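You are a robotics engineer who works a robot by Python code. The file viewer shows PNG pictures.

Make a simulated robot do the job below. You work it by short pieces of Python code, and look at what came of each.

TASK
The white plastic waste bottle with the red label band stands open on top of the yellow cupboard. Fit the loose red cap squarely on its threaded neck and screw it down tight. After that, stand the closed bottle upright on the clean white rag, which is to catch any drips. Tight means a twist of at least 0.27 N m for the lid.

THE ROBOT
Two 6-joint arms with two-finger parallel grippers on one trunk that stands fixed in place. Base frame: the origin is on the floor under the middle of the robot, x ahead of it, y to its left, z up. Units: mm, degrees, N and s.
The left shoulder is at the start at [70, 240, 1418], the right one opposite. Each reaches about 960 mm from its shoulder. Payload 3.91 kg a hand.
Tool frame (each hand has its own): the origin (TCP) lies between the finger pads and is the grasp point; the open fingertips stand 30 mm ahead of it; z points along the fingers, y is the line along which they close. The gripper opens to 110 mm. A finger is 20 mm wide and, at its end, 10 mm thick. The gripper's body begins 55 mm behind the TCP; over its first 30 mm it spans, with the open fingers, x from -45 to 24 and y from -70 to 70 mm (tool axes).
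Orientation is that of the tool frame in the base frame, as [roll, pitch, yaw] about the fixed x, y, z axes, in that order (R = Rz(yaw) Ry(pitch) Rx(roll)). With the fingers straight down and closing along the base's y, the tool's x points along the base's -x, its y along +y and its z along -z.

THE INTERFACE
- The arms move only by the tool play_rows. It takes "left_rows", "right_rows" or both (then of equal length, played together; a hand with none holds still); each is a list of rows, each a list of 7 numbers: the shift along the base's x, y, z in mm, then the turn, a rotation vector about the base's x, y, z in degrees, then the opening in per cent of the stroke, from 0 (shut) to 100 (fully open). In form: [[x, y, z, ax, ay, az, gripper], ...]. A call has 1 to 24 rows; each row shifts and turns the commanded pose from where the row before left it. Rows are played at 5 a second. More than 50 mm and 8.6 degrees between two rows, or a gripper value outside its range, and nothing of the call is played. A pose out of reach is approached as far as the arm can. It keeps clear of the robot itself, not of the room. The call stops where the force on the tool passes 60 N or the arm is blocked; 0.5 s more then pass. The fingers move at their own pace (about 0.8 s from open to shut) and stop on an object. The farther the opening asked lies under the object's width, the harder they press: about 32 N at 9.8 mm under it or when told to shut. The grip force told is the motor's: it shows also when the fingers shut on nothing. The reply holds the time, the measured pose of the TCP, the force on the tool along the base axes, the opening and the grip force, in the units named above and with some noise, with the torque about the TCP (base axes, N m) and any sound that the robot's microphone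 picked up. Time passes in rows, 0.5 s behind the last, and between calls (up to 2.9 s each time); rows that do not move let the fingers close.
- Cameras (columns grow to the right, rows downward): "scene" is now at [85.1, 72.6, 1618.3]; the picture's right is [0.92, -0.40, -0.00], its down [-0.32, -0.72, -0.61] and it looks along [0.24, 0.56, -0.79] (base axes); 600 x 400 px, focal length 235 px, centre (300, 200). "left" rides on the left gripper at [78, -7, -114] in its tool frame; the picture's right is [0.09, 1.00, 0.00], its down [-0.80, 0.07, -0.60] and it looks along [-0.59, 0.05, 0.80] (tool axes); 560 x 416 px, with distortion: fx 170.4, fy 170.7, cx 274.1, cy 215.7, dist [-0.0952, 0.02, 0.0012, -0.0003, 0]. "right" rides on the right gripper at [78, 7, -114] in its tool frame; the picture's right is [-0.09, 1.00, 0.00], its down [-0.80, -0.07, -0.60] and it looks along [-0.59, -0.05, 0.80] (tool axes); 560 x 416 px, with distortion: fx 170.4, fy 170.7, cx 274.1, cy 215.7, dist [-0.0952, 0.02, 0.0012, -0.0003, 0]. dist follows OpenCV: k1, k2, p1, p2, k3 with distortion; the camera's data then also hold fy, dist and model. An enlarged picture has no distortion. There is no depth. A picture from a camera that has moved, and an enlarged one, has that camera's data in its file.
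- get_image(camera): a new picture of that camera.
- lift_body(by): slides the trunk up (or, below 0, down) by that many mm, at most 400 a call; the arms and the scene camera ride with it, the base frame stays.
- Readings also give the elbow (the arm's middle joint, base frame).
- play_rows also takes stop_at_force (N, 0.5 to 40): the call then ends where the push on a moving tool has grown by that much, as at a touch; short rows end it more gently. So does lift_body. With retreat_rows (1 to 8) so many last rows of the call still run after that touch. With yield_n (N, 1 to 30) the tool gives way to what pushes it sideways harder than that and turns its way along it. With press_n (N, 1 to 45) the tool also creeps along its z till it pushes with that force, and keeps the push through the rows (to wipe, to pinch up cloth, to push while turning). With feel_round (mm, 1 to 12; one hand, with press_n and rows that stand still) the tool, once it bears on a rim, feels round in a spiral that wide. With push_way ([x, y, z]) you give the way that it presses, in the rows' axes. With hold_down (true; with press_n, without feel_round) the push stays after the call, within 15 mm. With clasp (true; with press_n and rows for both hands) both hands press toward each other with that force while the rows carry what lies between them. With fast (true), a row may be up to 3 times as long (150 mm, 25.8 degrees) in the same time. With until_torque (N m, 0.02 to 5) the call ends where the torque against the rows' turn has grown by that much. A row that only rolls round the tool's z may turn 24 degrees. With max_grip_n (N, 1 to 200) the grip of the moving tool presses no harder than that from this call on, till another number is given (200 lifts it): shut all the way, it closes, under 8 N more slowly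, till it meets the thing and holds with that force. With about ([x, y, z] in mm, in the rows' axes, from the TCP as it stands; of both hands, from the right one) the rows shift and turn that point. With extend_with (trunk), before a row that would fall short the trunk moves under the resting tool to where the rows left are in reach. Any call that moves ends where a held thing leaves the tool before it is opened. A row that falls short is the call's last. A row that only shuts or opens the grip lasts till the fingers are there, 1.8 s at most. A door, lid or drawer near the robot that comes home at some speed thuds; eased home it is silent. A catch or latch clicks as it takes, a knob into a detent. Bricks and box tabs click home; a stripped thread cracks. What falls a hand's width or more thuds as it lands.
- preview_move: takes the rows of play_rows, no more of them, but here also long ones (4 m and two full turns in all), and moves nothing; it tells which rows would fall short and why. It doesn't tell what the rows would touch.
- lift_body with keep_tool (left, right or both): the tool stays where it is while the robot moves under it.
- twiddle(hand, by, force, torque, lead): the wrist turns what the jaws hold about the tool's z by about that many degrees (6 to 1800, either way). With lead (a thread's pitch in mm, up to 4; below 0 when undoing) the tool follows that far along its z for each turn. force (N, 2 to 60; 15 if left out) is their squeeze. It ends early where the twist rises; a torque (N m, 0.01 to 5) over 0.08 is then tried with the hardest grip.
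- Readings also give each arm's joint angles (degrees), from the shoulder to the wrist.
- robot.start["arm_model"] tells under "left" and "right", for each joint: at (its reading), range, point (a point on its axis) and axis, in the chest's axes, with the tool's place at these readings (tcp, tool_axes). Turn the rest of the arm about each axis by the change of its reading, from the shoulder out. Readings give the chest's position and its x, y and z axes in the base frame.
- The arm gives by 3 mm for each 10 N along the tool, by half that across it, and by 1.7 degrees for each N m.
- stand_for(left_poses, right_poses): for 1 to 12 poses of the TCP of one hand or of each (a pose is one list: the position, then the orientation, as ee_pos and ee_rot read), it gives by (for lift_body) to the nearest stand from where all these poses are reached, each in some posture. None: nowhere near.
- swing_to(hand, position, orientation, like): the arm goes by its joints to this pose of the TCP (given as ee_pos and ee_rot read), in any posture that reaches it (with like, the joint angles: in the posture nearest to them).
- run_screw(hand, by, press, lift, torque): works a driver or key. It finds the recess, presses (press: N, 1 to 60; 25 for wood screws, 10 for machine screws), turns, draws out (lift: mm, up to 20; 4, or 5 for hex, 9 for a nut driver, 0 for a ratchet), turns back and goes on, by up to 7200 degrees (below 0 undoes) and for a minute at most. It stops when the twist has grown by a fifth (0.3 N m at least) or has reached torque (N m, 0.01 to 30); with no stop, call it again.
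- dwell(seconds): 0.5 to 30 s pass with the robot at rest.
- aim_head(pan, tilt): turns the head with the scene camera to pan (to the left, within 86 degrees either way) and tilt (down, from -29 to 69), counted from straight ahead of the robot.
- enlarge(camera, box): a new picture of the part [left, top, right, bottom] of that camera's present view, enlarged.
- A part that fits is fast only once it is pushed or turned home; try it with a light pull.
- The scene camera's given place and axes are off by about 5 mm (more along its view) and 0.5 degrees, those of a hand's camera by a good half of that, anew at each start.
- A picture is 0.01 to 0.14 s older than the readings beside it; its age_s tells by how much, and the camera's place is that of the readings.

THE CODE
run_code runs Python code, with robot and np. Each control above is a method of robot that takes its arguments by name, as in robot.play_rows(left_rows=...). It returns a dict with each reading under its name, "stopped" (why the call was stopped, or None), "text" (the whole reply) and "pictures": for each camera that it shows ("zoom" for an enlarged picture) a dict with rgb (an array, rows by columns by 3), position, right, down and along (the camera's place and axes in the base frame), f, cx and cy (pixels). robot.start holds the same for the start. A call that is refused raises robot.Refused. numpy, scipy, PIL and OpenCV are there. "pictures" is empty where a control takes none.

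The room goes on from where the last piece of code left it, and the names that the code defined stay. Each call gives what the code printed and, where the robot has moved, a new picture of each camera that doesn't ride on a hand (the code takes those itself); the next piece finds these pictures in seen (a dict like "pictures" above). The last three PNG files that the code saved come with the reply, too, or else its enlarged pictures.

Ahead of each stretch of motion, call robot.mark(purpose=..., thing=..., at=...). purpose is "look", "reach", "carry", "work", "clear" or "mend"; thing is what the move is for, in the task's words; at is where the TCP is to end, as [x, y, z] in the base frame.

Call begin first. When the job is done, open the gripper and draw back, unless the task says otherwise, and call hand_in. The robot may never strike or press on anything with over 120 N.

Request:
begin()

```text
The code runs in /workdir/runs/start0.
t: 0.0
left_ee_pos: [301.5, 401.2, 1442.7]
left_ee_rot: [180.0, 0.0, -180.0]
left_ft_force: [-0.1, 0.5, 0.1]
left_moment: [-0.01, -0.01, 0.01]
left_finger_gap: 110.1
left_finger_force: 0.0
left_joint angles: [26.6, 120.0, 0.0, 132.0, -50.9, 91.8, -144.6]
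left_elbow: [-7.3, 595.0, 1609.8]
right_ee_pos: [724.9, -238.0, 1101.9]
right_ee_rot: [-179.8, -0.1, 180.0]
right_ft_force: [0.3, 0.4, -0.3]
right_moment: [0.02, 0.02, -0.02]
right_finger_gap: 109.9
right_finger_force: 0.1
right_joint angles: [47.9, 0.0, 0.0, 67.6, 0.0, -115.4, 0.0]
right_elbow: [389.2, -240.5, 1158.6]
trunk travel left (down, up): [-913.0, 27.0]
chest position: [4.2, 1.3, 1416.8]
chest axes: [[1.0, 0.0, -0.0025], [0.0, 1.0, -0.0012], [0.0025, 0.0012, 1.0]]
head pan, tilt: [66.4, 52.1]
at 0 s; pictures: scene
```

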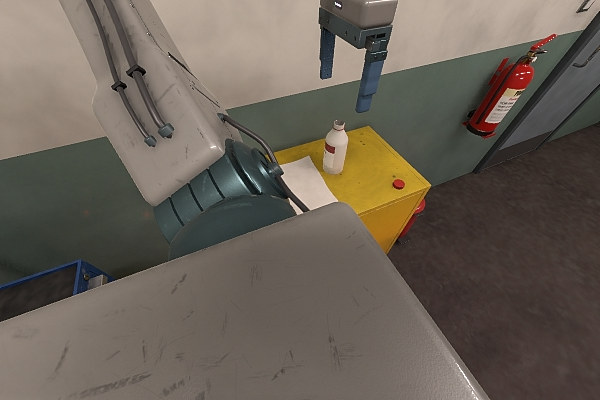

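```python
from PIL import Image
import json
print(robot.start.keys())
print(robot.start['arm_model'])
def save(p,name,scale=1):
    im=Image.fromarray(np.asarray(p['rgb']).astype(np.uint8))
    if scale!=1: im=im.resize((int(im.width*scale),int(im.height*scale)),Image.LANCZOS)
    im.save(name)
def meta(p): return {k:v for k,v in p.items() if k!='rgb'}
s0=robot.get_image(camera='scene')['pictures']['scene']; print(meta(s0))
z0=robot.enlarge(camera='scene',box=[260,100,450,260])['pictures']['zoom']; print(meta(z0), z0['rgb'].shape)
l0=robot.get_image(camera='left')['pictures']['left']; print(meta(l0))
r0=robot.get_image(camera='right')['pictures']['right']; print(meta(r0))
save(z0,'z0.png');save(l0,'l0.png',2);save(r0,'r0.png',2)
```

```text
dict_keys(['stopped', 'text', 't', 'left_ee_pos', 'left_ee_rot', 'left_ft_force', 'left_moment', 'left_finger_gap', 'left_finger_force', 'left_joint angles', 'left_elbow', 'right_ee_pos', 'right_ee_rot', 'right_ft_force', 'right_moment', 'right_finger_gap', 'right_finger_force', 'right_joint angles', 'right_elbow', 'trunk travel left (down, up)', 'chest position', 'chest axes', 'head pan, tilt', 'pictures', 'arm_model'])
{'left': {'at': [26.61, 120.02, 0.0, 132.05, -50.85, 91.84, -144.57], 'range': [[-66.0, 170.0], [-23.0, 147.0], [0.0, 0.0], [2.0, 144.0], [-164.0, 164.0], [-115.0, 115.0], [-172.0, 172.0]], 'point': [[66.4, 164.1, 1.1], [66.4, 238.3, 1.1], [38.7, 344.8, 56.2], [-8.1, 593.1, 193.7], [94.3, 539.1, 210.4], [293.6, 397.2, 218.8], [293.8, 397.3, 163.8]], 'axis': [[0.0, -1.0, -0.0012], [0.8929, -0.0005, 0.4502], [0.0, 0.0, 0.0], [0.3898, 0.5012, -0.7726], [-0.814, 0.5799, -0.0344], [0.5801, 0.8145, 0.0039], [-0.0042, -0.0018, 1.0]], 'slides': [False, False, False, False, False, False, False], 'tcp': [294.4, 397.5, 28.8], 'tool_axes':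 [[-1.0, 0.0005, -0.0042], [0.0005, 1.0, 0.0018], [0.0042, 0.0018, -1.0]]}, 'right': {'at': [47.92, 0.03, 0.0, 67.59, 0.03, -115.43, 0.0], 'range': [[-66.0, 170.0], [-23.0, 147.0], [0.0, 0.0], [2.0, 144.0], [-164.0, 164.0], [-115.0, 115.0], [-172.0, 172.0]], 'point': [[66.4, -167.5, 0.7], [66.4, -241.7, 0.6], [157.9, -241.6, -81.6], [384.8, -241.6, -258.5], [497.3, -241.7, -226.7], [717.9, -241.8, -120.6], [718.2, -241.8, -175.6]], 'axis': [[0.0, -1.0, -0.0012], [-0.6682, 0.0009, -0.744], [0.0, 0.0, 0.0], [-0.0004, -1.0, -0.0008], [0.9014, -0.0007, 0.4331], [-0.0002, -1.0, -0.0013], [0.0041, 0.0013, -1.0]], 'slides': [False, False, False, False, False, False, False], 'tcp': [718.7, -241.6, -310.6], 'tool_axes': [[-1.0, 0.0002, -0.0041], [0.0002, 1.0, 0.0013], [0.0041, 0.0013, -1.0]]}}
{'position': array([  85.1,   72.6, 1618.3]), 'right': array([ 0.916 , -0.4011, -0.0019]), 'down': array([-0.3179, -0.7232, -0.6132]), 'along': array([ 0.2446,  0.5623, -0.7899]), 'f': 235.0, 'cx': 300.0, 'cy': 200.0, 'age_s': 0.09}
{'position': array([  85.1,   72.6, 1618.3]), 'right': array([ 0.916 , -0.4011, -0.0019]), 'down': array([-0.3179, -0.7232, -0.6132]), 'along': array([ 0.2446,  0.5623, -0.7899]), 'f': 587.4, 'cx': 162.5, 'cy': 250.0, 'age_s': 0.09} (400, 600, 3)
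{'position': array([ 225.4,  394.1, 1557.6]), 'right': array([-8.830e-02,  9.961e-01,  4.000e-04]), 'down': array([0.8021, 0.0708, 0.5929]), 'along': array([ 0.5906,  0.0526, -0.8053]), 'f': 170.4, 'cx': 274.1, 'cy': 215.7, 'fy': 170.7, 'dist': array([-0.0952,  0.02  ,  0.0012, -0.0003,  0.    ]), 'model': 'radial', 'age_s': 0.109}
{'position': array([ 647.1, -232.2, 1217.5]), 'right': array([ 0.0879,  0.9961, -0.001 ]), 'down': array([ 0.8018, -0.0701,  0.5936]), 'along': array([ 0.5912, -0.053 , -0.8048]), 'f': 170.4, 'cx': 274.1, 'cy': 215.7, 'fy': 170.7, 'dist': array([-0.0952,  0.02  ,  0.0012, -0.0003,  0.    ]), 'model': 'radial', 'age_s': 0.106}
at 0 s; pictures: z0.png, l0.png, r0.png
```

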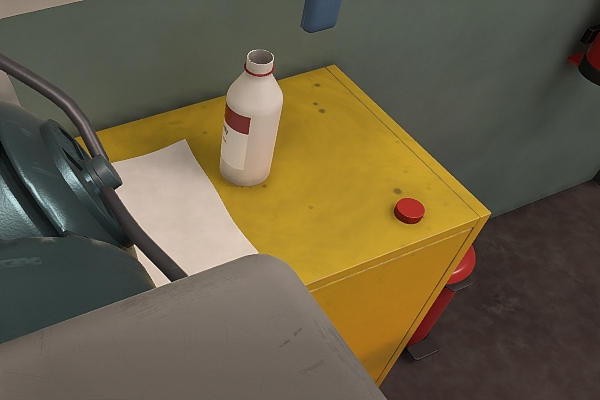

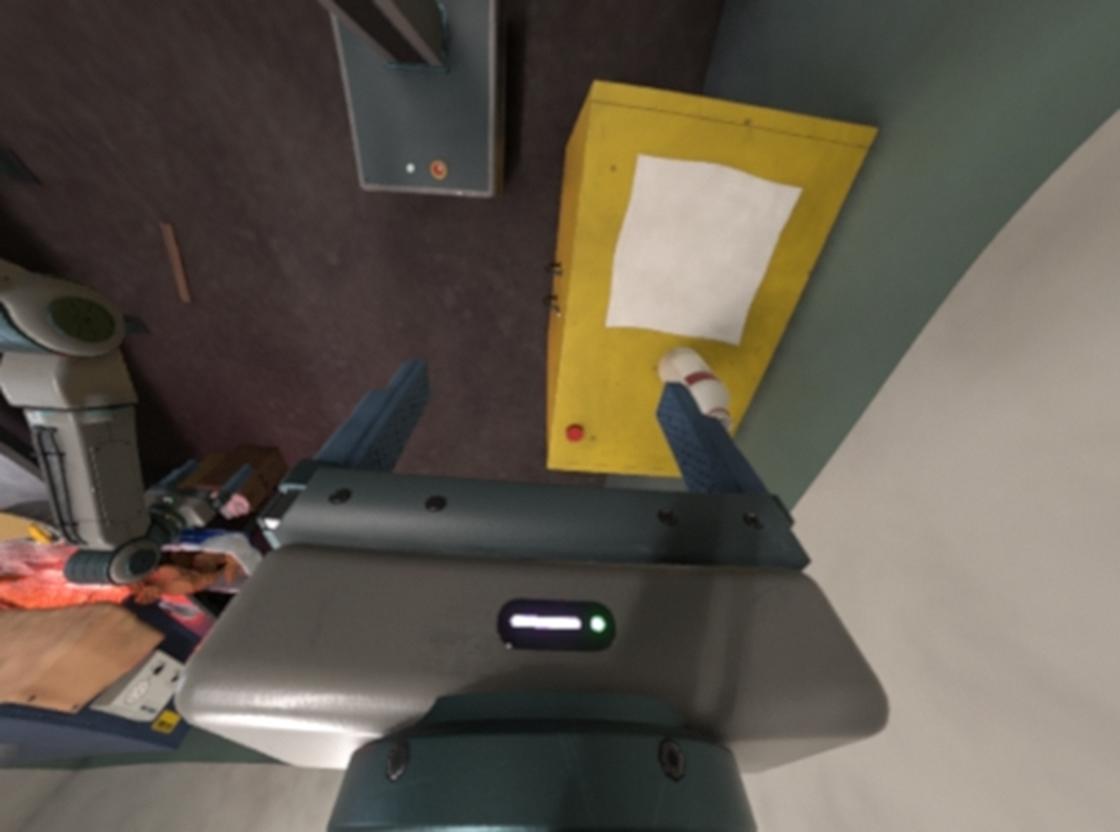

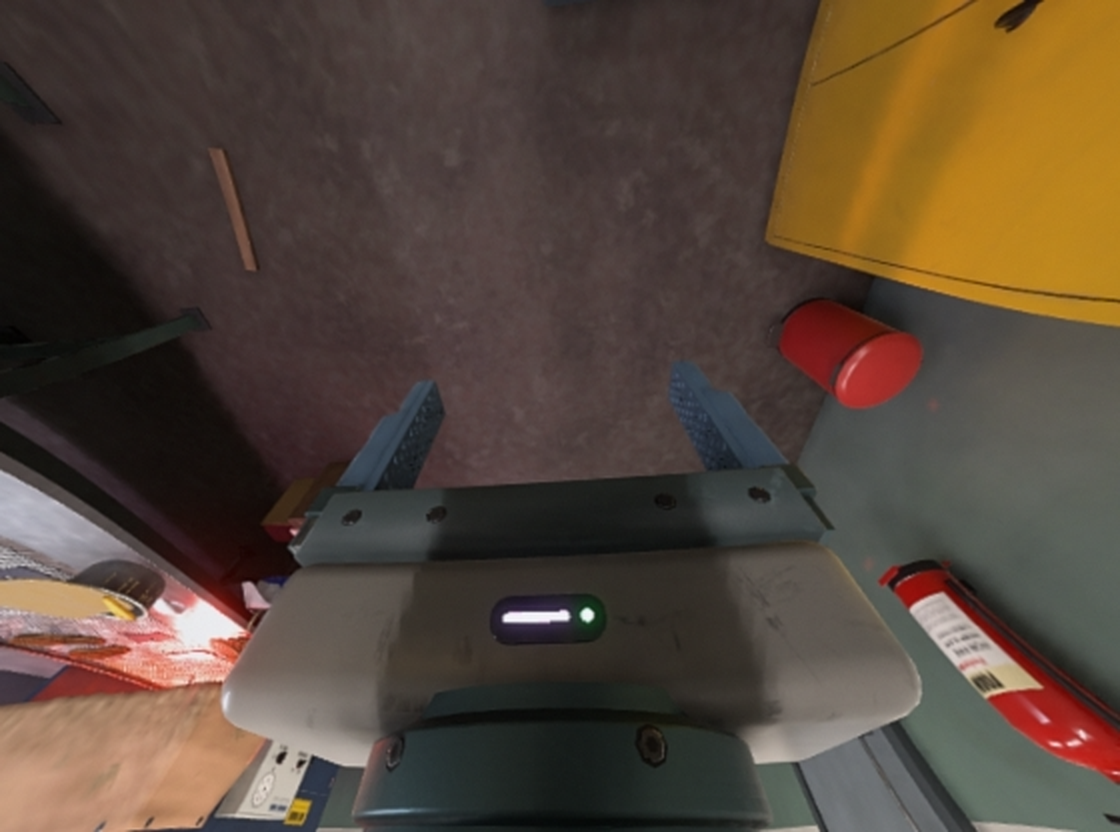

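```python
import cv2
from scipy.spatial.transform import Rotation as Rot
def zoom(cam,box): return robot.enlarge(camera=cam,box=box)['pictures']['zoom']
def ray(p,u,v):
    if 'dist' in p:
        K=np.array([[p['f'],0,p['cx']],[0,p['fy'],p['cy']],[0,0,1]])
        x,y=cv2.undistortPointsIter(np.array([[[u,v]]],float),K,np.array(p['dist']),None,None,(3,100,1e-9))[0,0]
    else: x=(u-p['cx'])/p['f'];y=(v-p['cy'])/p.get('fy',p['f'])
    d=x*np.array(p['right'])+y*np.array(p['down'])+np.array(p['along'])
    return np.array(p['position'],float),d/np.linalg.norm(d)
def onz(p,u,v,z):
    o,d=ray(p,u,v);return o+d*(z-o[2])/d[2]
def tri(*obs):
    A=np.zeros((3,3));b=np.zeros(3);rs=[ray(*o) for o in obs]
    for o,d in rs:
        M=np.eye(3)-np.outer(d,d);A+=M;b+=M@o
    X=np.linalg.solve(A,b)
    return X.round(1),[round(float(np.linalg.norm(np.cross(X-o,d))),1) for o,d in rs]
def proj(p,X):
    X=np.atleast_2d(X)-np.array(p['position']);z=X@p['along'];x=X@p['right']/z;y=X@p['down']/z
    if 'dist' in p:
        k1,k2,p1,p2,k3=p['dist'];r=x*x+y*y;k=1+k1*r+k2*r*r+k3*r**3
        x,y=x*k+2*p1*x*y+p2*(r+2*x*x),y*k+p1*(r+2*y*y)+2*p2*x*y
    return np.c_[p['f']*x+p['cx'],p.get('fy',p['f'])*y+p['cy']]
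np.set_printoptions(suppress=True,precision=3,linewidth=160)
zb=zoom('scene',[290,112,390,180]); zc=zoom('scene',[350,145,450,212]); zl=zoom('left',[265,150,385,245])
for p in(zb,zc,zl):print(meta(p),p['rgb'].shape)
save(zb,'zb.png',2);save(zc,'zc.png',2);save(zl,'zl.png',2)
```

```text
{'position': array([  85.1,   72.6, 1618.3]), 'right': array([ 0.916, -0.401, -0.002]), 'down': array([-0.318, -0.723, -0.613]), 'along': array([ 0.245,  0.562, -0.79 ]), 'f': 1382.2, 'cx': 64.7, 'cy': 517.6, 'age_s': 0.09} (400, 600, 3)
{'position': array([  85.1,   72.6, 1618.3]), 'right': array([ 0.916, -0.401, -0.002]), 'down': array([-0.318, -0.723, -0.613]), 'along': array([ 0.245,  0.562, -0.79 ]), 'f': 1402.8, 'cx': -297.0, 'cy': 328.4, 'age_s': 0.09} (400, 600, 3)
{'position': array([ 225.4,  394.1, 1557.6]), 'right': array([-0.088,  0.996,  0.   ]), 'down': array([0.802, 0.071, 0.593]), 'along': array([ 0.591,  0.053, -0.805]), 'f': 705.5, 'cx': 56.2, 'cy': 287.6, 'age_s': 0.109} (414, 560, 3)
at 0 s; pictures: zb.png, zc.png, zl.png
```

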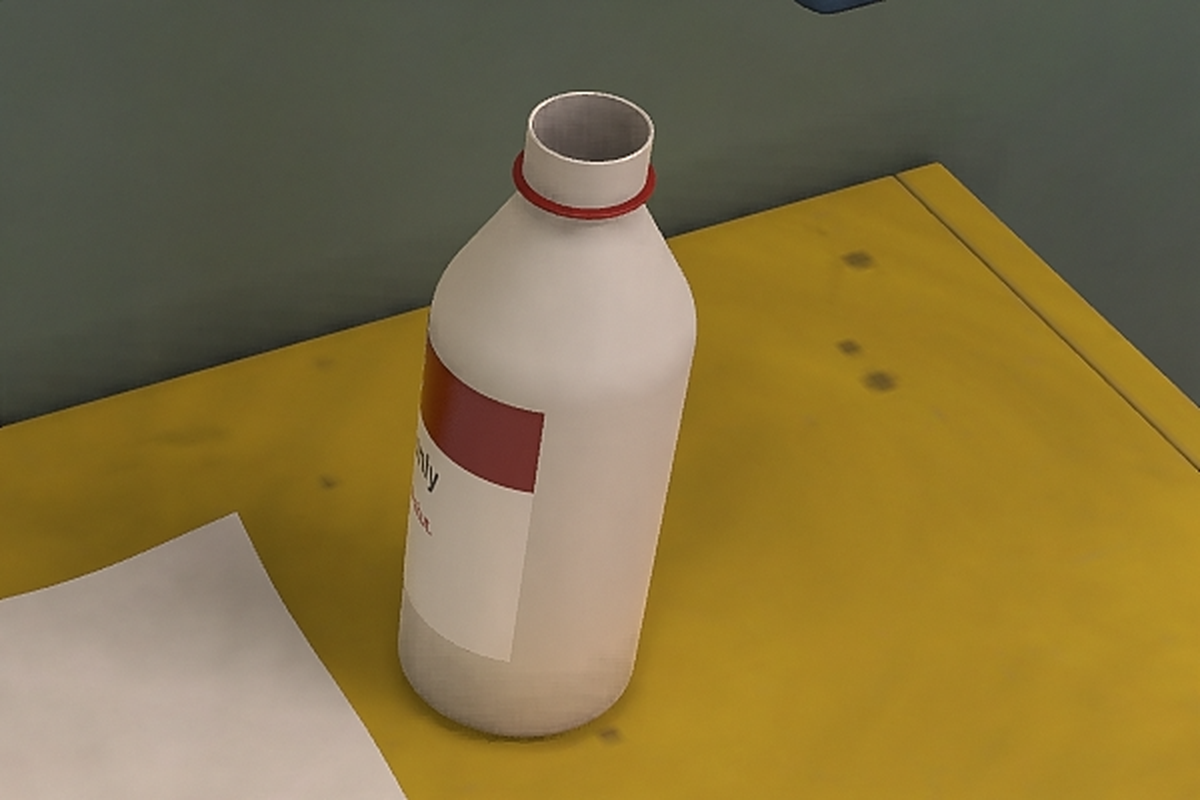

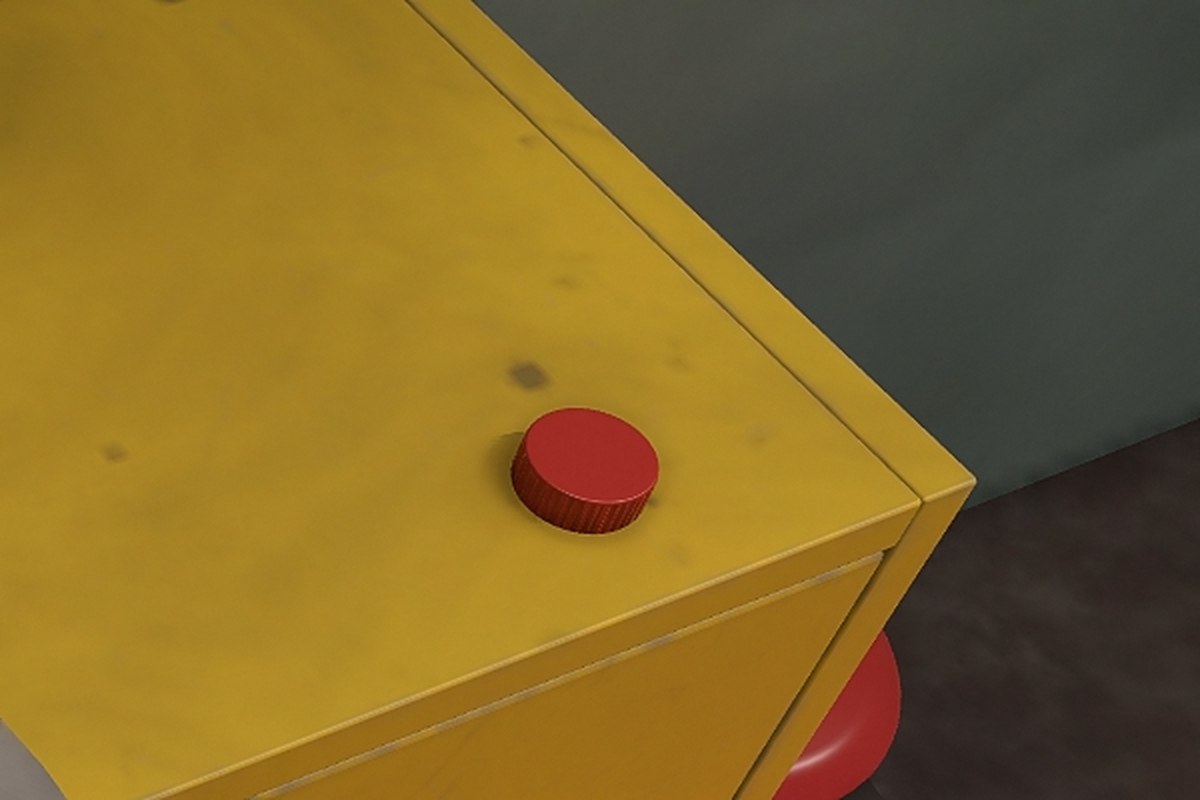

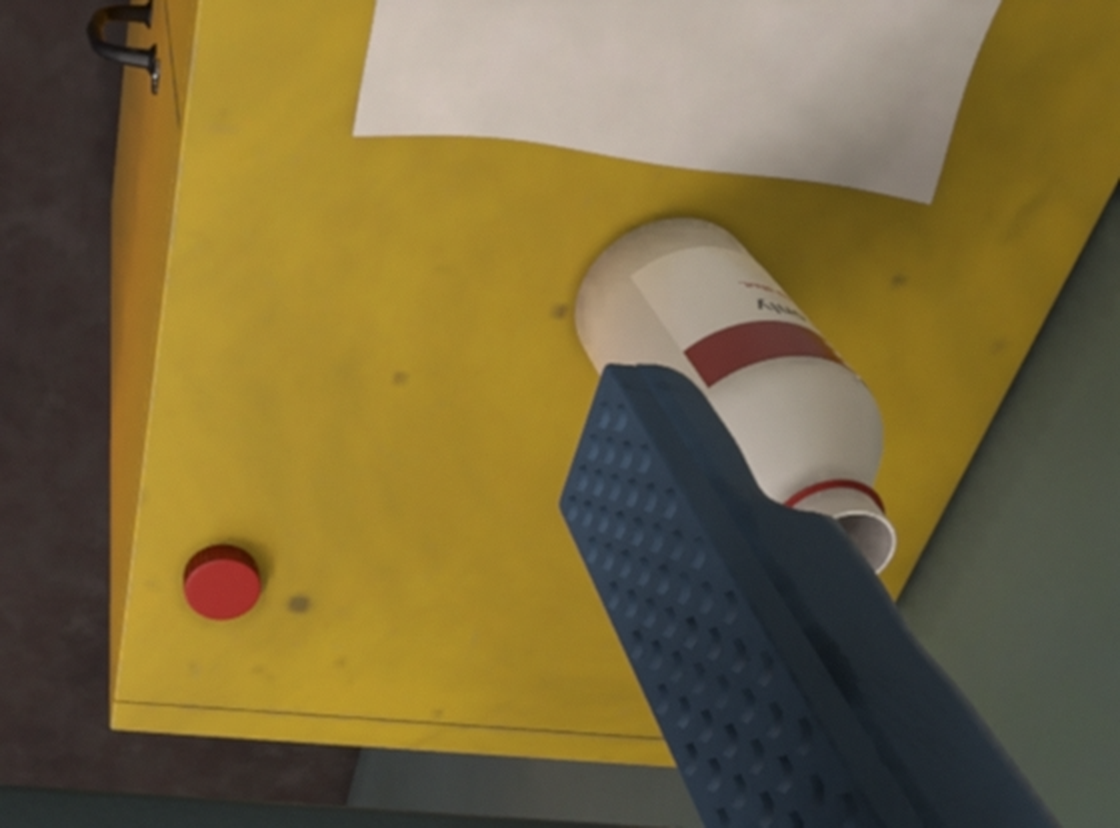

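```python
def h(p,u,v): return (p,(u+.5)/2-.5,(v+.5)/2-.5)
print('cap top',tri(h(zc,592,455),h(zl,222,589)))
print('spot',tri(h(zc,528,376),h(zl,299,604)))
print('spot2',tri(h(zc,114,453),h(zl,400,378)))
print('corner',tri(h(zc,975,481),h(zl,111,728)))
print('spot3',tri(h(zb,610,736),h(zl,559,312)))
print('spot4',tri(h(zb,328,483),h(zl,898,280)))
print('rag',tri(h(zb,237,513),h(zl,932,203)))
print('label',tri(h(zb,544,414),h(zl,709,387)),tri(h(zb,534,493),h(zl,684,351)),tri(h(zb,510,661),h(zl,632,275)))
```

```text
cap top (array([713.9, 501.1, 899.2]), [1.4, 1.4])
spot (array([733.5, 552. , 881.4]), [0.8, 0.8])
spot2 (array([577.2, 580.8, 880.8]), [1.0, 1.0])
corner (array([843.6, 447.6, 882.3]), [0.9, 0.9])
spot3 (array([532.4, 656.8, 878.1]), [0.8, 0.8])
spot4 (array([501.2, 829.5, 873.6]), [1.0, 1.0])
rag (array([460.3, 830. , 871.9]), [1.6, 1.6])
label (array([ 490.7,  669. , 1033.3]), [0.9, 0.9]) (array([491.9, 670.1, 998.6]), [1.1, 1.1]) (array([491.6, 669.8, 920.8]), [1.5, 1.5])
at 0 s; pictures: none, as the robot has not moved
```

```python
from scipy.optimize import least_squares
T=880
for n,uv in dict(c1=(594,81),c2=(879,127),c3=(548,468),r1=(638,155),r2=(803,188),r3=(740,345),r4=(606,326)).items(): print(n,onz(*h(l0,*uv),T))
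print('far corner',onz(*h(zb,938,162),T))
def fitcirc(P):
    P=np.array(P)[:,:2];r=least_squares(lambda q:np.linalg.norm(P-q[:2],axis=1)-q[2],np.r_[P.mean(0),20]);return r.x,np.abs(r.fun).max()
rim=[(527,122),(590,92),(655,132),(592,163),(550,98),(635,104),(545,150),(638,154)]
for z in(1080,1090,1100,1110,1120,1130): print(z,fitcirc([onz(*h(zb,*q),z) for q in rim]))
base=[(404,680),(430,710),(470,731),(520,738),(570,732),(610,712),(630,680)]
for z in (880,885):print(z,fitcirc([onz(*h(zb,*q),z) for q in base]))
cap=[(524,443),(580,407),(659,467),(603,502),(540,418),(630,422),(548,483),(645,492)]
print(fitcirc([onz(*h(zc,*q),899) for q in cap]))
capb=[(511,478),(530,512),(560,529),(595,534),(630,524)]
for z in (876,878,880,882,884):print(z,fitcirc([onz(*h(zc,*q),z) for q in capb]))
```

```text
c1 [ 72.792 448.495 880.   ]
c2 [ 71.631 911.662 880.   ]
c3 [841.944 447.069 880.   ]
r1 [157.139 533.144 880.   ]
r2 [164.334 828.587 880.   ]
r3 [455.58 826.84 880.  ]
r4 [446.411 530.778 880.   ]
far corner [843.435 906.141 880.   ]
1080 (array([543.996, 743.004,  20.561]), np.float64(0.5633087835998261))
1090 (array([535.471, 730.55 ,  20.179]), np.float64(0.5528441953321099))
1100 (array([526.946, 718.095,  19.797]), np.float64(0.5423796071599618))
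1110 (array([518.422, 705.641,  19.415]), np.float64(0.5319150189654707))
1120 (array([509.897, 693.187,  19.033]), np.float64(0.521450430740046))
1130 (array([501.372, 680.733,  18.651]), np.float64(0.5109858425231621))
880 (array([520.371, 707.647,  44.929]), np.float64(0.5202883005502841))
885 (array([517.424, 703.346,  44.625]), np.float64(0.5167647443638899))
(array([716.041, 501.756,  22.208]), np.float64(0.5863228820438344))
876 (array([721.607, 505.432,  22.415]), np.float64(0.3120912240163456))
878 (array([719.892, 504.266,  22.355]), np.float64(0.3112503476924857))
880 (array([718.177, 503.1  ,  22.294]), np.float64(0.3104094715444674))
882 (array([716.462, 501.934,  22.234]), np.float64(0.3095685951695657))
884 (array([714.747, 500.768,  22.174]), np.float64(0.3087277189652866))
at 0 s; pictures: none, as the robot has not moved
```

```python
AM=robot.start['arm_model']
def fk(q,chest,hand='left',axes=np.eye(3)):
    m=AM[hand];R=np.eye(3);t=np.zeros(3);pts=[]
    for i in range(7):
        p=np.array(m['point'][i]);a=np.array(m['axis'][i]);pts.append(R@p+t)
        if np.linalg.norm(a)<.5: continue
        Ri=Rot.from_rotvec(a/np.linalg.norm(a)*np.radians(q[i]-m['at'][i])).as_matrix()
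        t=t+R@(p-Ri@p);R=R@Ri
    A=np.array(axes).T
    return A@(R@np.array(m['tcp'])+t)+chest, A@R@np.array(m['tool_axes']).T, np.array(pts)@A.T+chest
def ik(pos,Rt,chest,q0,hand='left'):
    m=AM[hand];idx=[0,1,3,4,5,6];rg=np.array(m['range'])[idx].astype(float);rg[5]=[-600,600]
    def full(x): q=np.zeros(7);q[idx]=x;return q
    def f(x):
        p,R,_=fk(full(x),chest,hand);return np.r_[p-pos,300*Rot.from_matrix(R@Rt.T).as_rotvec()]
    r=least_squares(f,np.clip(np.array(q0)[idx],rg[:,0]+.01,rg[:,1]-.01),bounds=(rg[:,0],rg[:,1]))
    return full(r.x),np.linalg.norm(r.fun)
def Rdown(yaw): return Rot.from_euler('xyz',[180,0,yaw],degrees=True).as_matrix()
q0=robot.start['left_joint angles'];ch=np.array(robot.start['chest position'])
for dz in (0,-50,-100,-150,-200,-300):
    c=ch+[0,0,dz];q=np.array(q0);p=np.array(robot.start['left_ee_pos'])+[0,0,dz]
    print('dz',dz)
    for n,P in (('abovecap',[716,502,1000]),('cap',[716,502,914]),('abv',[517,703,1170]),('neck',[517,703,1130]),('rag',[306,680,1130])):
        for s in np.linspace(0,1,8)[1:]:
            q,e=ik(p+(np.array(P)-p)*s,Rdown(180),c,q)
        p=np.array(P,float);print('  ',n,q.round(0),round(e,1),fk(q,c)[2][3].round(0))
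print(robot.stand_for(left_poses=[[716,502,914,180,0,180],[517,703,1170,180,0,180],[306,680,1130,180,0,180]])['text'])
print(robot.stand_for(right_poses=[[517,703,980,-90,0,0]])['text'])
```

```text
dz 0
   abovecap [ -66.  147.    0.   77.  -16.   28. -198.] 114.7 [ 392.  463. 1541.]
   cap [ -66.  147.    0.   83.  -23.   21. -190.] 176.0 [ 392.  463. 1541.]
   abv [ -45.  121.    0.   72.  -47.   56. -199.] 0.0 [ 233.  592. 1552.]
   neck [ -52.  122.    0.   71.  -43.   51. -201.] 0.0 [ 254.  587. 1537.]
   rag [ -21.   90.    0.   86.  -88.   80. -185.] 105.5 [  89.  650. 1411.]
dz -50
   abovecap [ -66.  147.    0.   72.  -13.   34. -201.] 87.6 [ 392.  463. 1491.]
   cap [ -66.  147.    0.   80.  -19.   25. -195.] 138.7 [ 392.  463. 1491.]
   abv [ -38.  120.    0.   73.  -51.   62. -197.] 0.0 [ 211.  595. 1518.]
   neck [ -44.  120.    0.   73.  -48.   57. -198.] 0.0 [ 228.  593. 1505.]
   rag [ -11.   90.    0.   85.  -88.   91. -185.] 116.9 [  90.  650. 1365.]
dz -100
   abovecap [ -66.  147.    0.   67.  -10.   41. -204.] 72.1 [ 392.  463. 1441.]
   cap [ -66.  147.    0.   76.  -15.   30. -199.] 106.2 [ 392.  463. 1441.]
   abv [ -32.  120.    0.   73.  -52.   68. -196.] 0.0 [ 196.  594. 1484.]
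   neck [ -37.  120.    0.   73.  -51.   63. -197.] 0.0 [ 208.  595. 1471.]
   rag [  -1.   90.    0.   85.  -89.  102. -185.] 121.1 [  91.  650. 1318.]
dz -150
   abovecap [ -61.  147.    0.   67.  -13.   45. -201.] 66.4 [ 382.  463. 1416.]
   cap [ -66.  147.    0.   71.  -12.   36. -202.] 81.9 [ 392.  463. 1391.]
   abv [ -28.  122.    0.   71.  -52.   73. -197.] 0.0 [ 187.  588. 1451.]
   neck [ -31.  120.    0.   72.  -52.   69. -196.] 0.0 [ 194.  593. 1437.]
   rag [  10.   90.    0.   85.  -90.  111. -185.] 117.6 [  90.  650. 1272.]
dz -200
   abovecap [ -57.  147.    0.   68.  -15.   49. -199.] 63.4 [ 368.  463. 1392.]
   cap [ -65.  147.    0.   67.  -10.   43. -203.] 70.2 [ 390.  463. 1346.]
   abv [ -25.  124.    0.   69.  -50.   79. -198.] 0.0 [ 184.  579. 1419.]
   neck [ -27.  122.    0.   71.  -52.   75. -197.] 0.0 [ 186.  587. 1404.]
   rag [  16.   93.    0.   86.  -88.  115. -184.] 107.3 [  84.  649. 1245.]
dz -300
   abovecap [ -48.  147.    0.   68.  -18.   58. -197.] 65.5 [ 338.  463. 1336.]
   cap [ -55.  147.    0.   68.  -16.   51. -198.] 63.0 [ 364.  463. 1299.]
   abv [ -22.  130.    0.   60.  -45.   88. -202.] 0.0 [ 189.  552. 1356.]
   neck [ -23.  128.    0.   64.  -47.   84. -200.] 0.0 [ 185.  564. 1342.]
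   rag [  20.  103.    0.   85.  -79.  115. -185.] 77.8 [  57.  639. 1211.]
by: None
by: None
at 0 s; pictures: scene
```

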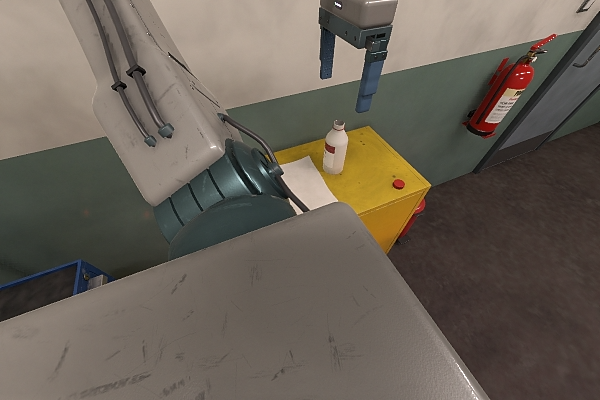

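```python
def allik(P,R,c,hand='left'):
    out=[]
    for q1,q2 in((30,20),(20,60),(-30,120)):
        for q5,q6 in((0,-90),(-60,-90),(60,-90),(-60,70),(-140,90),(140,90),(140,-70)):
            q,e=ik(np.array(P,float),R,c,[q1,q2,0,70,q5,q6,0],hand)
            q[6]=(q[6]+180)%360-180
            if e<1 and not any(np.abs(q-o).max()<2 for o in out): out.append(q)
    return out
for dz in (25,0,-50,-100,-150):
    c=ch+[0,0,dz];print('dz',dz)
    for n,P in (('abovecap',[716,502,1000]),('cap',[716,502,914]),('abv',[517,703,1165]),('neck',[517,703,1127]),('ragcorner',[395,770,1127])):
        print('  ',n,[(q.round(0).tolist()) for q in allik(P,Rdown(180),c)])
print(robot.preview_move(left_rows=[[716-301.5,502-401.2,1000-1442.7,0,0,0,100]])['text'])
```

```text
dz 25
   abovecap [[49.0, 22.0, 0.0, 38.0, 14.0, -90.0, -17.0]]
   cap []
   abv [[27.0, 58.0, 0.0, 71.0, 52.0, -107.0, -16.0], [-50.0, 122.0, 0.0, 71.0, -44.0, 52.0, 160.0], [27.0, 58.0, 0.0, 71.0, -128.0, 107.0, 164.0], [-50.0, 122.0, 0.0, 71.0, 136.0, -52.0, -20.0]]
   neck [[25.0, 57.0, 0.0, 70.0, 51.0, -103.0, -17.0], [-57.0, 123.0, 0.0, 70.0, -39.0, 47.0, 157.0], [25.0, 57.0, 0.0, 70.0, -129.0, 103.0, 163.0], [-57.0, 123.0, 0.0, 70.0, 141.0, -47.0, -23.0]]
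   ragcorner []
dz 0
   abovecap [[49.0, 22.0, 0.0, 42.0, 14.0, -94.0, -16.0]]
   cap [[53.0, 20.0, 0.0, 21.0, 12.0, -77.0, -19.0]]
   abv [[29.0, 59.0, 0.0, 72.0, 53.0, -110.0, -16.0], [-46.0, 121.0, 0.0, 72.0, -47.0, 55.0, 161.0], [29.0, 59.0, 0.0, 72.0, -128.0, 110.0, 164.0], [-46.0, 121.0, 0.0, 72.0, 133.0, -55.0, -19.0]]
   neck [[26.0, 58.0, 0.0, 71.0, 52.0, -106.0, -17.0], [-52.0, 122.0, 0.0, 71.0, -42.0, 50.0, 159.0], [26.0, 58.0, 0.0, 71.0, -128.0, 106.0, 163.0], [-52.0, 122.0, 0.0, 71.0, 138.0, -50.0, -21.0]]
   ragcorner []
dz -50
   abovecap [[50.0, 23.0, 0.0, 48.0, 15.0, -101.0, -15.0]]
   cap [[50.0, 22.0, 0.0, 36.0, 14.0, -88.0, -17.0]]
   abv [[-39.0, 120.0, 0.0, 73.0, -51.0, 61.0, 163.0], [-39.0, 120.0, 0.0, 73.0, 129.0, -61.0, -17.0]]
   neck [[31.0, 60.0, 0.0, 72.0, 53.0, -111.0, -16.0], [-44.0, 120.0, 0.0, 72.0, -48.0, 57.0, 162.0], [31.0, 60.0, 0.0, 72.0, -127.0, 111.0, 164.0], [-44.0, 120.0, 0.0, 72.0, 132.0, -57.0, -18.0]]
   ragcorner []
dz -100
   abovecap [[52.0, 24.0, 0.0, 53.0, 15.0, -107.0, -15.0]]
   cap [[49.0, 23.0, 0.0, 44.0, 15.0, -96.0, -16.0]]
   abv [[-32.0, 120.0, 0.0, 73.0, -52.0, 67.0, 164.0], [-32.0, 120.0, 0.0, 73.0, 128.0, -67.0, -16.0]]
   neck [[-37.0, 120.0, 0.0, 73.0, -51.0, 63.0, 163.0], [-37.0, 120.0, 0.0, 73.0, 129.0, -63.0, -17.0]]
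   ragcorner []
dz -150
   abovecap [[55.0, 25.0, 0.0, 55.0, 15.0, -112.0, -15.0]]
   cap [[51.0, 23.0, 0.0, 50.0, 15.0, -102.0, -15.0]]
   abv [[-28.0, 122.0, 0.0, 71.0, -52.0, 73.0, 163.0], [-28.0, 122.0, 0.0, 71.0, 128.0, -73.0, -17.0]]
   neck [[-31.0, 120.0, 0.0, 73.0, -52.0, 69.0, 164.0], [-31.0, 120.0, 0.0, 73.0, 128.0, -69.0, -16.0]]
   ragcorner []
left hand would fall short: row 1 (row 1: joint 2, 6 at its end (1 is at the shoulder); short by 226.0 mm and 1.0 degrees; another posture of the arm reaches the last pose; with extend_with the robot looks for a place from which the rows are in reach)
at 0 s; pictures: scene
```

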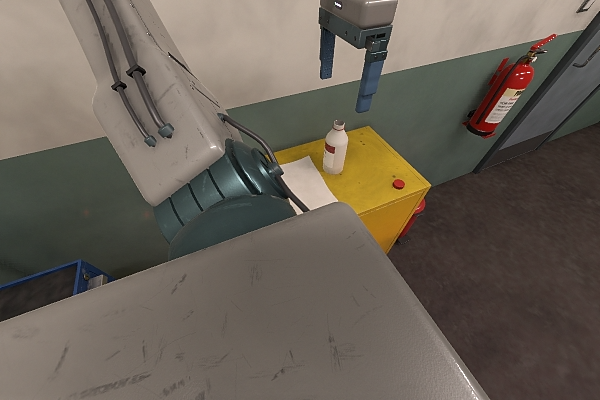

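```python
P1=np.array([716,502,1010.]);sol=allik(P1,Rdown(0),ch);print(sol)
q1=sol[0];p0=np.array(robot.start['left_ee_pos'])
for s in np.linspace(0,1,13):
    q=np.array(q0)*(1-s)+q1*s;p,R,pts=fk(q,ch);d=(P1-p0)/np.linalg.norm(P1-p0)
    print(round(s,2),p.round(0),'dev',np.linalg.norm(np.cross(p-p0,d)).round(0),'toolz',R[:,2].round(2),'elbow',pts[3].round(0),'wrist',pts[5].round(0))
def Rside(az,el,flip=1):
    # fingers point along azimuth az, el degrees below level; camera (tool x) up if flip=1
    a,e=np.radians([az,el]);z=np.array([np.cos(a)*np.cos(e),np.sin(a)*np.cos(e),-np.sin(e)])
    x=flip*np.array([np.cos(a)*np.sin(e),np.sin(a)*np.sin(e),np.cos(e)]);return np.c_[x,np.cross(z,x),z]
for az in (0,30,60,90):
  for el in (0,20,35):
    print(az,el)
    for P in ([517,703,1000],[306,680,1000]):
        print('    ',[q.round(0).tolist() for q in allik(P,Rside(az,el),ch) if q[1]<90])
```

```text
[array([ 49.268,  22.523,   0.   ,  43.67 ,  14.555, -95.156, 163.857])]
0.0 [ 299.  399. 1446.] dev 2.0 toolz [ 0.01  0.   -1.  ] elbow [  -4.  594. 1610.] wrist [ 298.  399. 1636.]
0.08 [ 369.  372. 1480.] dev 81.0 toolz [ 0.26 -0.39 -0.88] elbow [  15.  620. 1562.] wrist [ 319.  445. 1648.]
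0.17 [ 432.  369. 1541.] dev 166.0 toolz [ 0.49 -0.66 -0.57] elbow [  38.  638. 1513.] wrist [ 340.  495. 1649.]
0.25 [ 486.  402. 1610.] dev 249.0 toolz [ 0.65 -0.75 -0.15] elbow [  66.  648. 1463.] wrist [ 363.  544. 1639.]
0.33 [ 531.  473. 1665.] dev 327.0 toolz [ 0.74 -0.62  0.25] elbow [  97.  649. 1415.] wrist [ 390.  590. 1617.]
0.42 [ 570.  569. 1684.] dev 396.0 toolz [ 0.79 -0.32  0.53] elbow [ 131.  643. 1369.] wrist [ 421.  630. 1584.]
0.5 [ 608.  672. 1655.] dev 449.0 toolz [0.79 0.06 0.61] elbow [ 168.  628. 1327.] wrist [ 457.  660. 1540.]
0.58 [ 645.  757. 1576.] dev 472.0 toolz [0.78 0.42 0.47] elbow [ 205.  606. 1289.] wrist [ 498.  676. 1488.]
0.67 [ 682.  802. 1459.] dev 455.0 toolz [0.74 0.66 0.15] elbow [ 242.  576. 1257.] wrist [ 542.  677. 1430.]
0.75 [ 713.  796. 1321.] dev 391.0 toolz [ 0.65  0.71 -0.25] elbow [ 279.  539. 1230.] wrist [ 589.  660. 1369.]
0.83 [ 732.  735. 1188.] dev 284.0 toolz [ 0.51  0.58 -0.64] elbow [ 313.  497. 1209.] wrist [ 635.  625. 1309.]
0.92 [ 734.  631. 1080.] dev 147.0 toolz [ 0.29  0.31 -0.9 ] elbow [ 344.  449. 1195.] wrist [ 678.  572. 1251.]
1.0 [ 716.  502. 1010.] dev 0.0 toolz [ 0. -0. -1.] elbow [ 371.  397. 1187.] wrist [ 716.  502. 1200.]
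0 0
     [[-12.0, 52.0, 0.0, 64.0, -164.0, -34.0, 38.0], [-12.0, 52.0, 0.0, 64.0, 16.0, 34.0, -142.0]]
     [[-57.0, 66.0, 0.0, 82.0, -118.0, -60.0, 9.0], [-56.0, 66.0, 0.0, 82.0, 62.0, 60.0, -171.0]]
0 20
     [[-17.0, 61.0, 0.0, 74.0, -10.0, 15.0, -110.0]]
     []
0 35
     [[-17.0, 65.0, 0.0, 77.0, 106.0, -18.0, 137.0], [-17.0, 65.0, 0.0, 77.0, -74.0, 18.0, -43.0]]
     []
30 0
     [[-13.0, 47.0, 0.0, 78.0, -84.0, -29.0, -43.0], [-13.0, 47.0, 0.0, 78.0, 96.0, 29.0, 137.0]]
     [[-54.0, 61.0, 0.0, 96.0, -80.0, -60.0, -27.0], [-54.0, 61.0, 0.0, 96.0, 100.0, 60.0, 153.0]]
30 20
     [[-16.0, 55.0, 0.0, 86.0, -25.0, -25.0, -90.0], [-16.0, 55.0, 0.0, 86.0, 155.0, 25.0, 90.0]]
     []
30 35
     [[-15.0, 60.0, 0.0, 88.0, 14.0, -32.0, -121.0]]
     []
60 0
     [[-3.0, 37.0, 0.0, 79.0, -61.0, -54.0, -76.0], [-3.0, 36.0, 0.0, 78.0, 119.0, 54.0, 104.0]]
     [[-40.0, 50.0, 0.0, 101.0, -57.0, -73.0, -56.0], [-40.0, 50.0, 0.0, 101.0, 123.0, 73.0, 124.0]]
60 20
     [[-4.0, 43.0, 0.0, 86.0, -27.0, -57.0, -96.0], [-4.0, 43.0, 0.0, 86.0, 153.0, 58.0, 84.0]]
     [[-51.0, 69.0, 0.0, 110.0, -27.0, -73.0, -53.0], [-51.0, 68.0, 0.0, 110.0, 153.0, 73.0, 127.0]]
60 35
     [[-2.0, 48.0, 0.0, 88.0, -4.0, -63.0, -106.0]]
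     []
90 0
     [[13.0, 28.0, 0.0, 66.0, -64.0, -79.0, -81.0], [13.0, 28.0, 0.0, 65.0, 116.0, 79.0, 99.0]]
     [[-23.0, 40.0, 0.0, 97.0, -50.0, -95.0, -72.0], [-23.0, 40.0, 0.0, 97.0, 130.0, 95.0, 108.0]]
90 20
     [[12.0, 33.0, 0.0, 75.0, -38.0, -82.0, -92.0], [12.0, 33.0, 0.0, 75.0, 142.0, 82.0, 88.0]]
     [[-28.0, 52.0, 0.0, 106.0, -20.0, -96.0, -69.0], [-28.0, 52.0, 0.0, 106.0, 160.0, 96.0, 111.0]]
90 35
     [[12.0, 38.0, 0.0, 78.0, -18.0, -86.0, -97.0], [12.0, 38.0, 0.0, 78.0, 162.0, 86.0, 83.0]]
     [[-34.0, 66.0, 0.0, 109.0, 6.0, -90.0, -60.0]]
at 0 s; pictures: none, as the robot has not moved
```

```python
print(allik([716,502,1120],Rdown(0),ch))
robot.mark(purpose='reach',thing='red cap',at=[716,502,915])
try:
    r=robot.swing_to(hand='left',position=[716,502,1120],orientation=[180,0,0],like=[52,24,0,54,15,-108,164])
    print(r['text'])
except robot.Refused as e: print('refused',e)
```

```text
[array([  53.136,   24.255,    0.   ,   53.892,   15.13 , -109.058,  165.187])]
t: 7.9
left_ee_pos: [716.1, 502.6, 1120.7]
left_ee_rot: [179.8, -0.1, -0.3]
left_ft_force: [0.4, -0.3, -1.2]
left_moment: [-0.01, -0.01, 0.01]
left_finger_gap: 110.1
left_finger_force: 0.1
left_joint angles: [52.6, 24.6, 0.0, 55.8, 15.8, -109.9, 165.4]
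left_elbow: [377.7, 410.6, 1205.8]
right_ee_pos: [725.1, -238.2, 1101.6]
right_ee_rot: [-179.8, -0.1, 180.0]
right_ft_force: [-0.9, 0.3, -0.2]
right_moment: [0.02, -0.01, -0.01]
right_finger_gap: 109.9
right_finger_force: 0.1
right_joint angles: [47.7, 0.0, 0.0, 68.0, -0.1, -115.6, 0.0]
right_elbow: [387.1, -241.4, 1158.4]
trunk travel left (down, up): [-913.0, 27.0]
chest position: [5.7, 1.8, 1417.4]
chest axes: [[1.0, 0.0, -0.004], [0.0, 1.0, -0.0009], [0.004, 0.0009, 1.0]]
head pan, tilt: [66.4, 52.1]
at 8 s; pictures: scene
```

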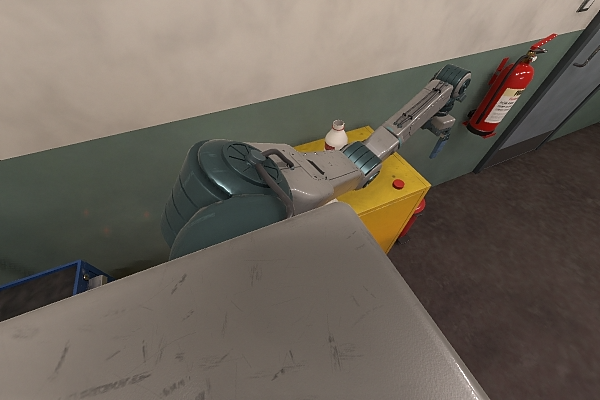

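```python
r1=r
l1=robot.get_image(camera='left')['pictures']['left'];print(meta(l1))
def zat(cam,pic,X,w):
    u,v=proj(pic,X)[0];H,W=pic['rgb'].shape[:2];hh=w*H/W
    return zoom(cam,[int(max(0,u-w)),int(max(0,v-hh)),int(min(W,u+w)),int(min(H,v+hh))])
print(proj(l1,[[716,502,890],[517,703,1110],[517,703,880]]))
z1c=zat('left',l1,[716,502,890],48);z1b=zat('left',l1,[517,703,1030],85)
save(l1,'l1.png',2);save(z1c,'z1c.png',2);save(z1b,'z1b.png',2)
```

```text
{'position': array([ 793.8,  509.3, 1233.6]), 'right': array([ 0.085, -0.996,  0.003]), 'down': array([-0.804, -0.066,  0.592]), 'along': array([-0.589, -0.053, -0.806]), 'f': 170.4, 'cx': 274.1, 'cy': 215.7, 'fy': 170.7, 'dist': array([-0.095,  0.02 ,  0.001, -0.   ,  0.   ]), 'model': 'radial', 'age_s': 0.097}
[[273.84  143.022]
 [138.683 301.244]
 [191.269 215.905]]
at 8 s; pictures: l1.png, z1c.png, z1b.png
```

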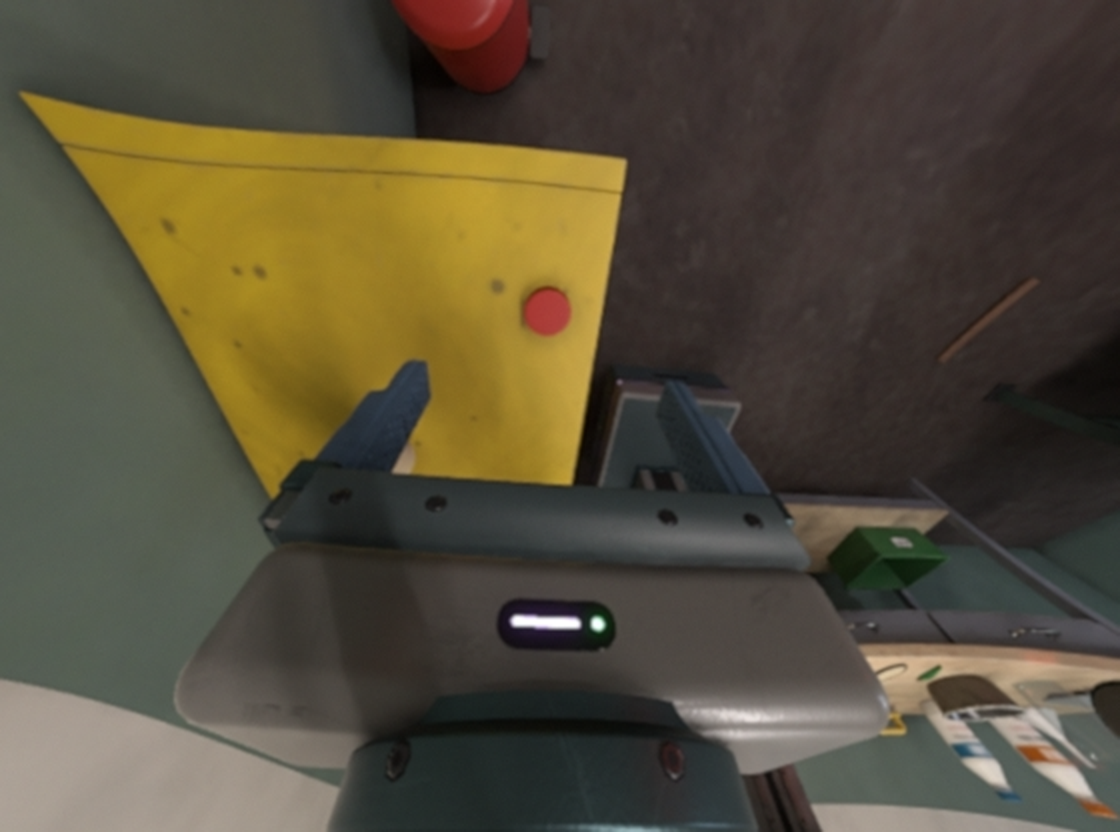

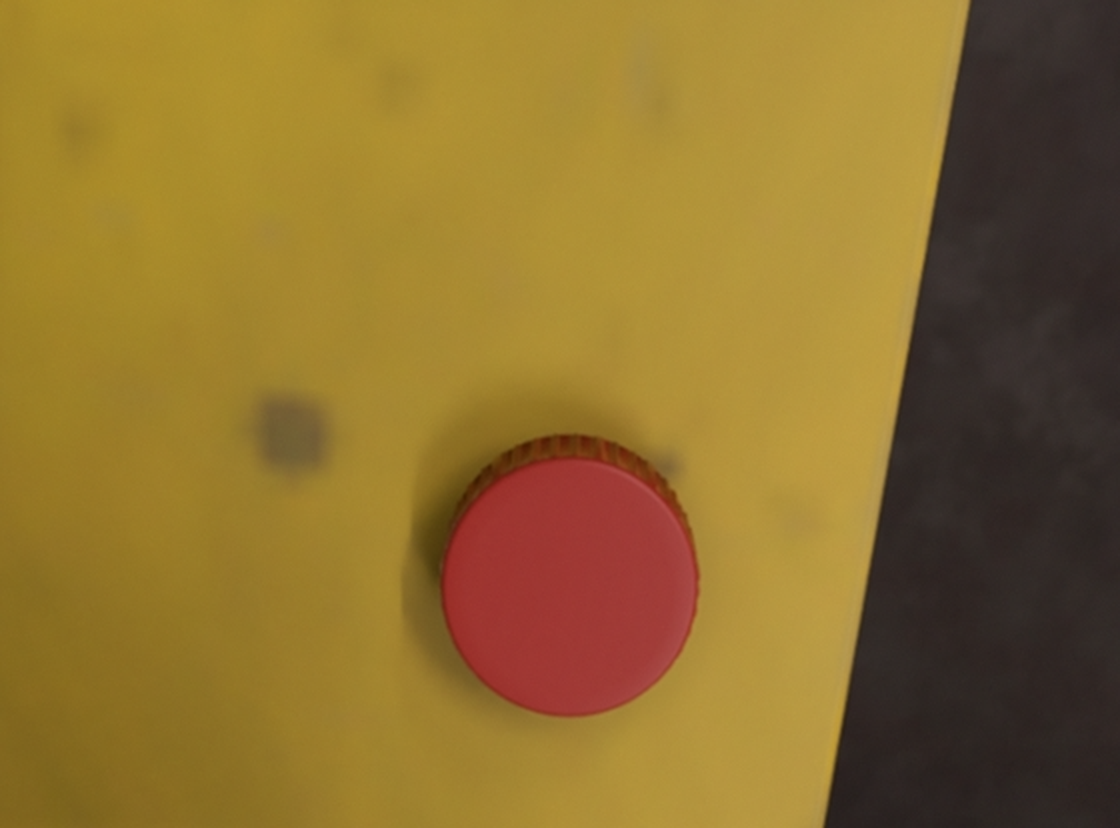

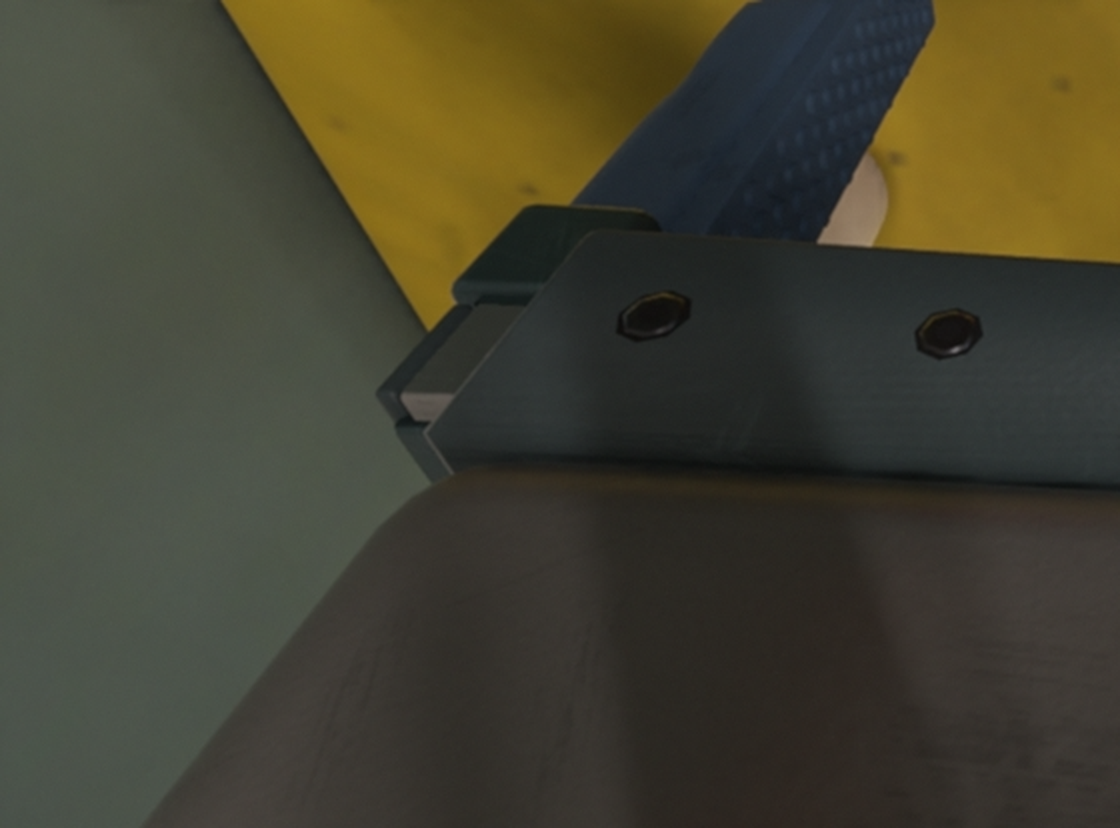

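```python
print('cap top',tri(h(zc,592,455),h(zl,222,589),h(z1c,570,590)),tri(h(zl,222,589),h(z1c,570,590)))
print('spot',tri(h(zc,528,376),h(zl,299,604),h(z1c,291,431)),tri(h(zl,299,604),h(z1c,291,431)))
print('spot2',tri(h(zc,114,453),h(zl,400,378),h(z1b,1061,84)),tri(h(zl,400,378),h(z1b,1061,84)))
print('corner',tri(h(zc,975,481),h(zl,111,728),h(l1,627,158)))
print('spot3',tri(h(zb,610,736),h(zl,559,312),h(z1b,897,158)),tri(h(zl,559,312),h(z1b,897,158)))
print('spot4',tri(h(zb,328,483),h(zl,898,280),h(z1b,529,189)),tri(h(zl,898,280),h(z1b,529,189)))
print('far',tri(h(zb,938,162),h(l1,20,92)), tri(h(zb,858,260),h(l1,168,226)),tri(h(zb,880,381),h(l1,260,272)))
print(meta(seen['scene']))
```

```text
cap top (array([699.8, 497.1, 915.6]), [5.6, 1.6, 4.3]) (array([698.1, 499.5, 918.1]), [1.2, 1.2])
spot (array([717.5, 545.9, 900.3]), [5.6, 1.9, 4.1]) (array([715.9, 547.9, 903.6]), [1.0, 1.0])
spot2 (array([565.4, 573.7, 900.4]), [5.5, 1.9, 3.9]) (array([564.6, 575.7, 903. ]), [0.8, 0.8])
corner (array([828. , 444.8, 896.5]), [4.8, 2.0, 3.8])
spot3 (array([520.8, 646. , 900.2]), [5.4, 2.3, 3.4]) (array([520.4, 647.6, 903.1]), [0.4, 0.4])
spot4 (array([489. , 810.2, 899.6]), [5.2, 2.6, 2.7]) (array([488.7, 811.5, 902.2]), [0.1, 0.1])
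far (array([823.7, 887. , 902.2]), [3.9, 3.9]) (array([754. , 843. , 902.1]), [4.4, 4.4]) (array([718.4, 772.4, 901.7]), [4.3, 4.3])
{'position': array([  87.5,   72.2, 1618.8]), 'right': array([ 0.916, -0.401, -0.003]), 'down': array([-0.319, -0.723, -0.613]), 'along': array([ 0.243,  0.562, -0.79 ]), 'f': 235.0, 'cx': 300.0, 'cy': 200.0, 'age_s': 0.112}
at 8 s; pictures: none, as the robot has not moved
```

```python
last=r1
def pose(r=None,hand='left'):
    r=r or last;return np.array(r[hand+'_ee_pos'],float),Rot.from_euler('xyz',r[hand+'_ee_rot'],degrees=True).as_matrix()
def brief(r):
    print(r['text'].split('right_ee_pos')[0]);print('stopped:',r['stopped']);print(r['text'].split('head pan')[-1])
def play(rows,**k):
    global last
    last=robot.play_rows(left_rows=np.array(rows,float).round(3).tolist(),**k);brief(last);return last
def ease(n):
    w=np.sin(np.pi*(np.arange(n)+.7)/(n+.4))**.8;return w/w.sum()
def line(P,R,g,n,g0=None):
    p,R0=pose();d=np.array(P)-p;a=np.degrees(Rot.from_matrix(R@R0.T).as_rotvec());w=ease(n);cs=np.cumsum(w)
    return [[*(d*x),*(a*x),g if g0 is None else min(100,max(0,g0+(g-g0)*c))] for x,c in zip(w,cs)]
robot.mark(purpose='reach',thing='red cap',at=[698,499.5,936])
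r2=play(line([698,499.5,985],Rdown(0),64,6,100))
l2=robot.get_image(camera='left')['pictures']['left']
z2c=zat('left',l2,[698,499,918],62)
save(l2,'l2.png',2);save(z2c,'z2c.png',2);print(meta(z2c))
```

```text
t: 9.6
left_ee_pos: [697.9, 500.7, 985.3]
left_ee_rot: [179.9, 0.2, 0.1]
left_ft_force: [-0.9, 0.4, 0.2]
left_moment: [-0.04, 0.01, -0.03]
left_finger_gap: 70.4
left_finger_force: 0.2
left_joint angles: [44.4, 23.1, 0.0, 49.1, 16.3, -95.7, 165.2]
left_elbow: [350.3, 400.5, 1161.4]

stopped: None
, tilt: [66.4, 52.1]
{'position': array([ 778. ,  509. , 1099.8]), 'right': array([ 0.089, -0.996, -0.001]), 'down': array([-0.799, -0.072,  0.597]), 'along': array([-0.595, -0.053, -0.802]), 'f': 739.2, 'cx': 271.1, 'cy': 381.5, 'age_s': 0.099}
at 10 s; pictures: scene, l2.png, z2c.png
```

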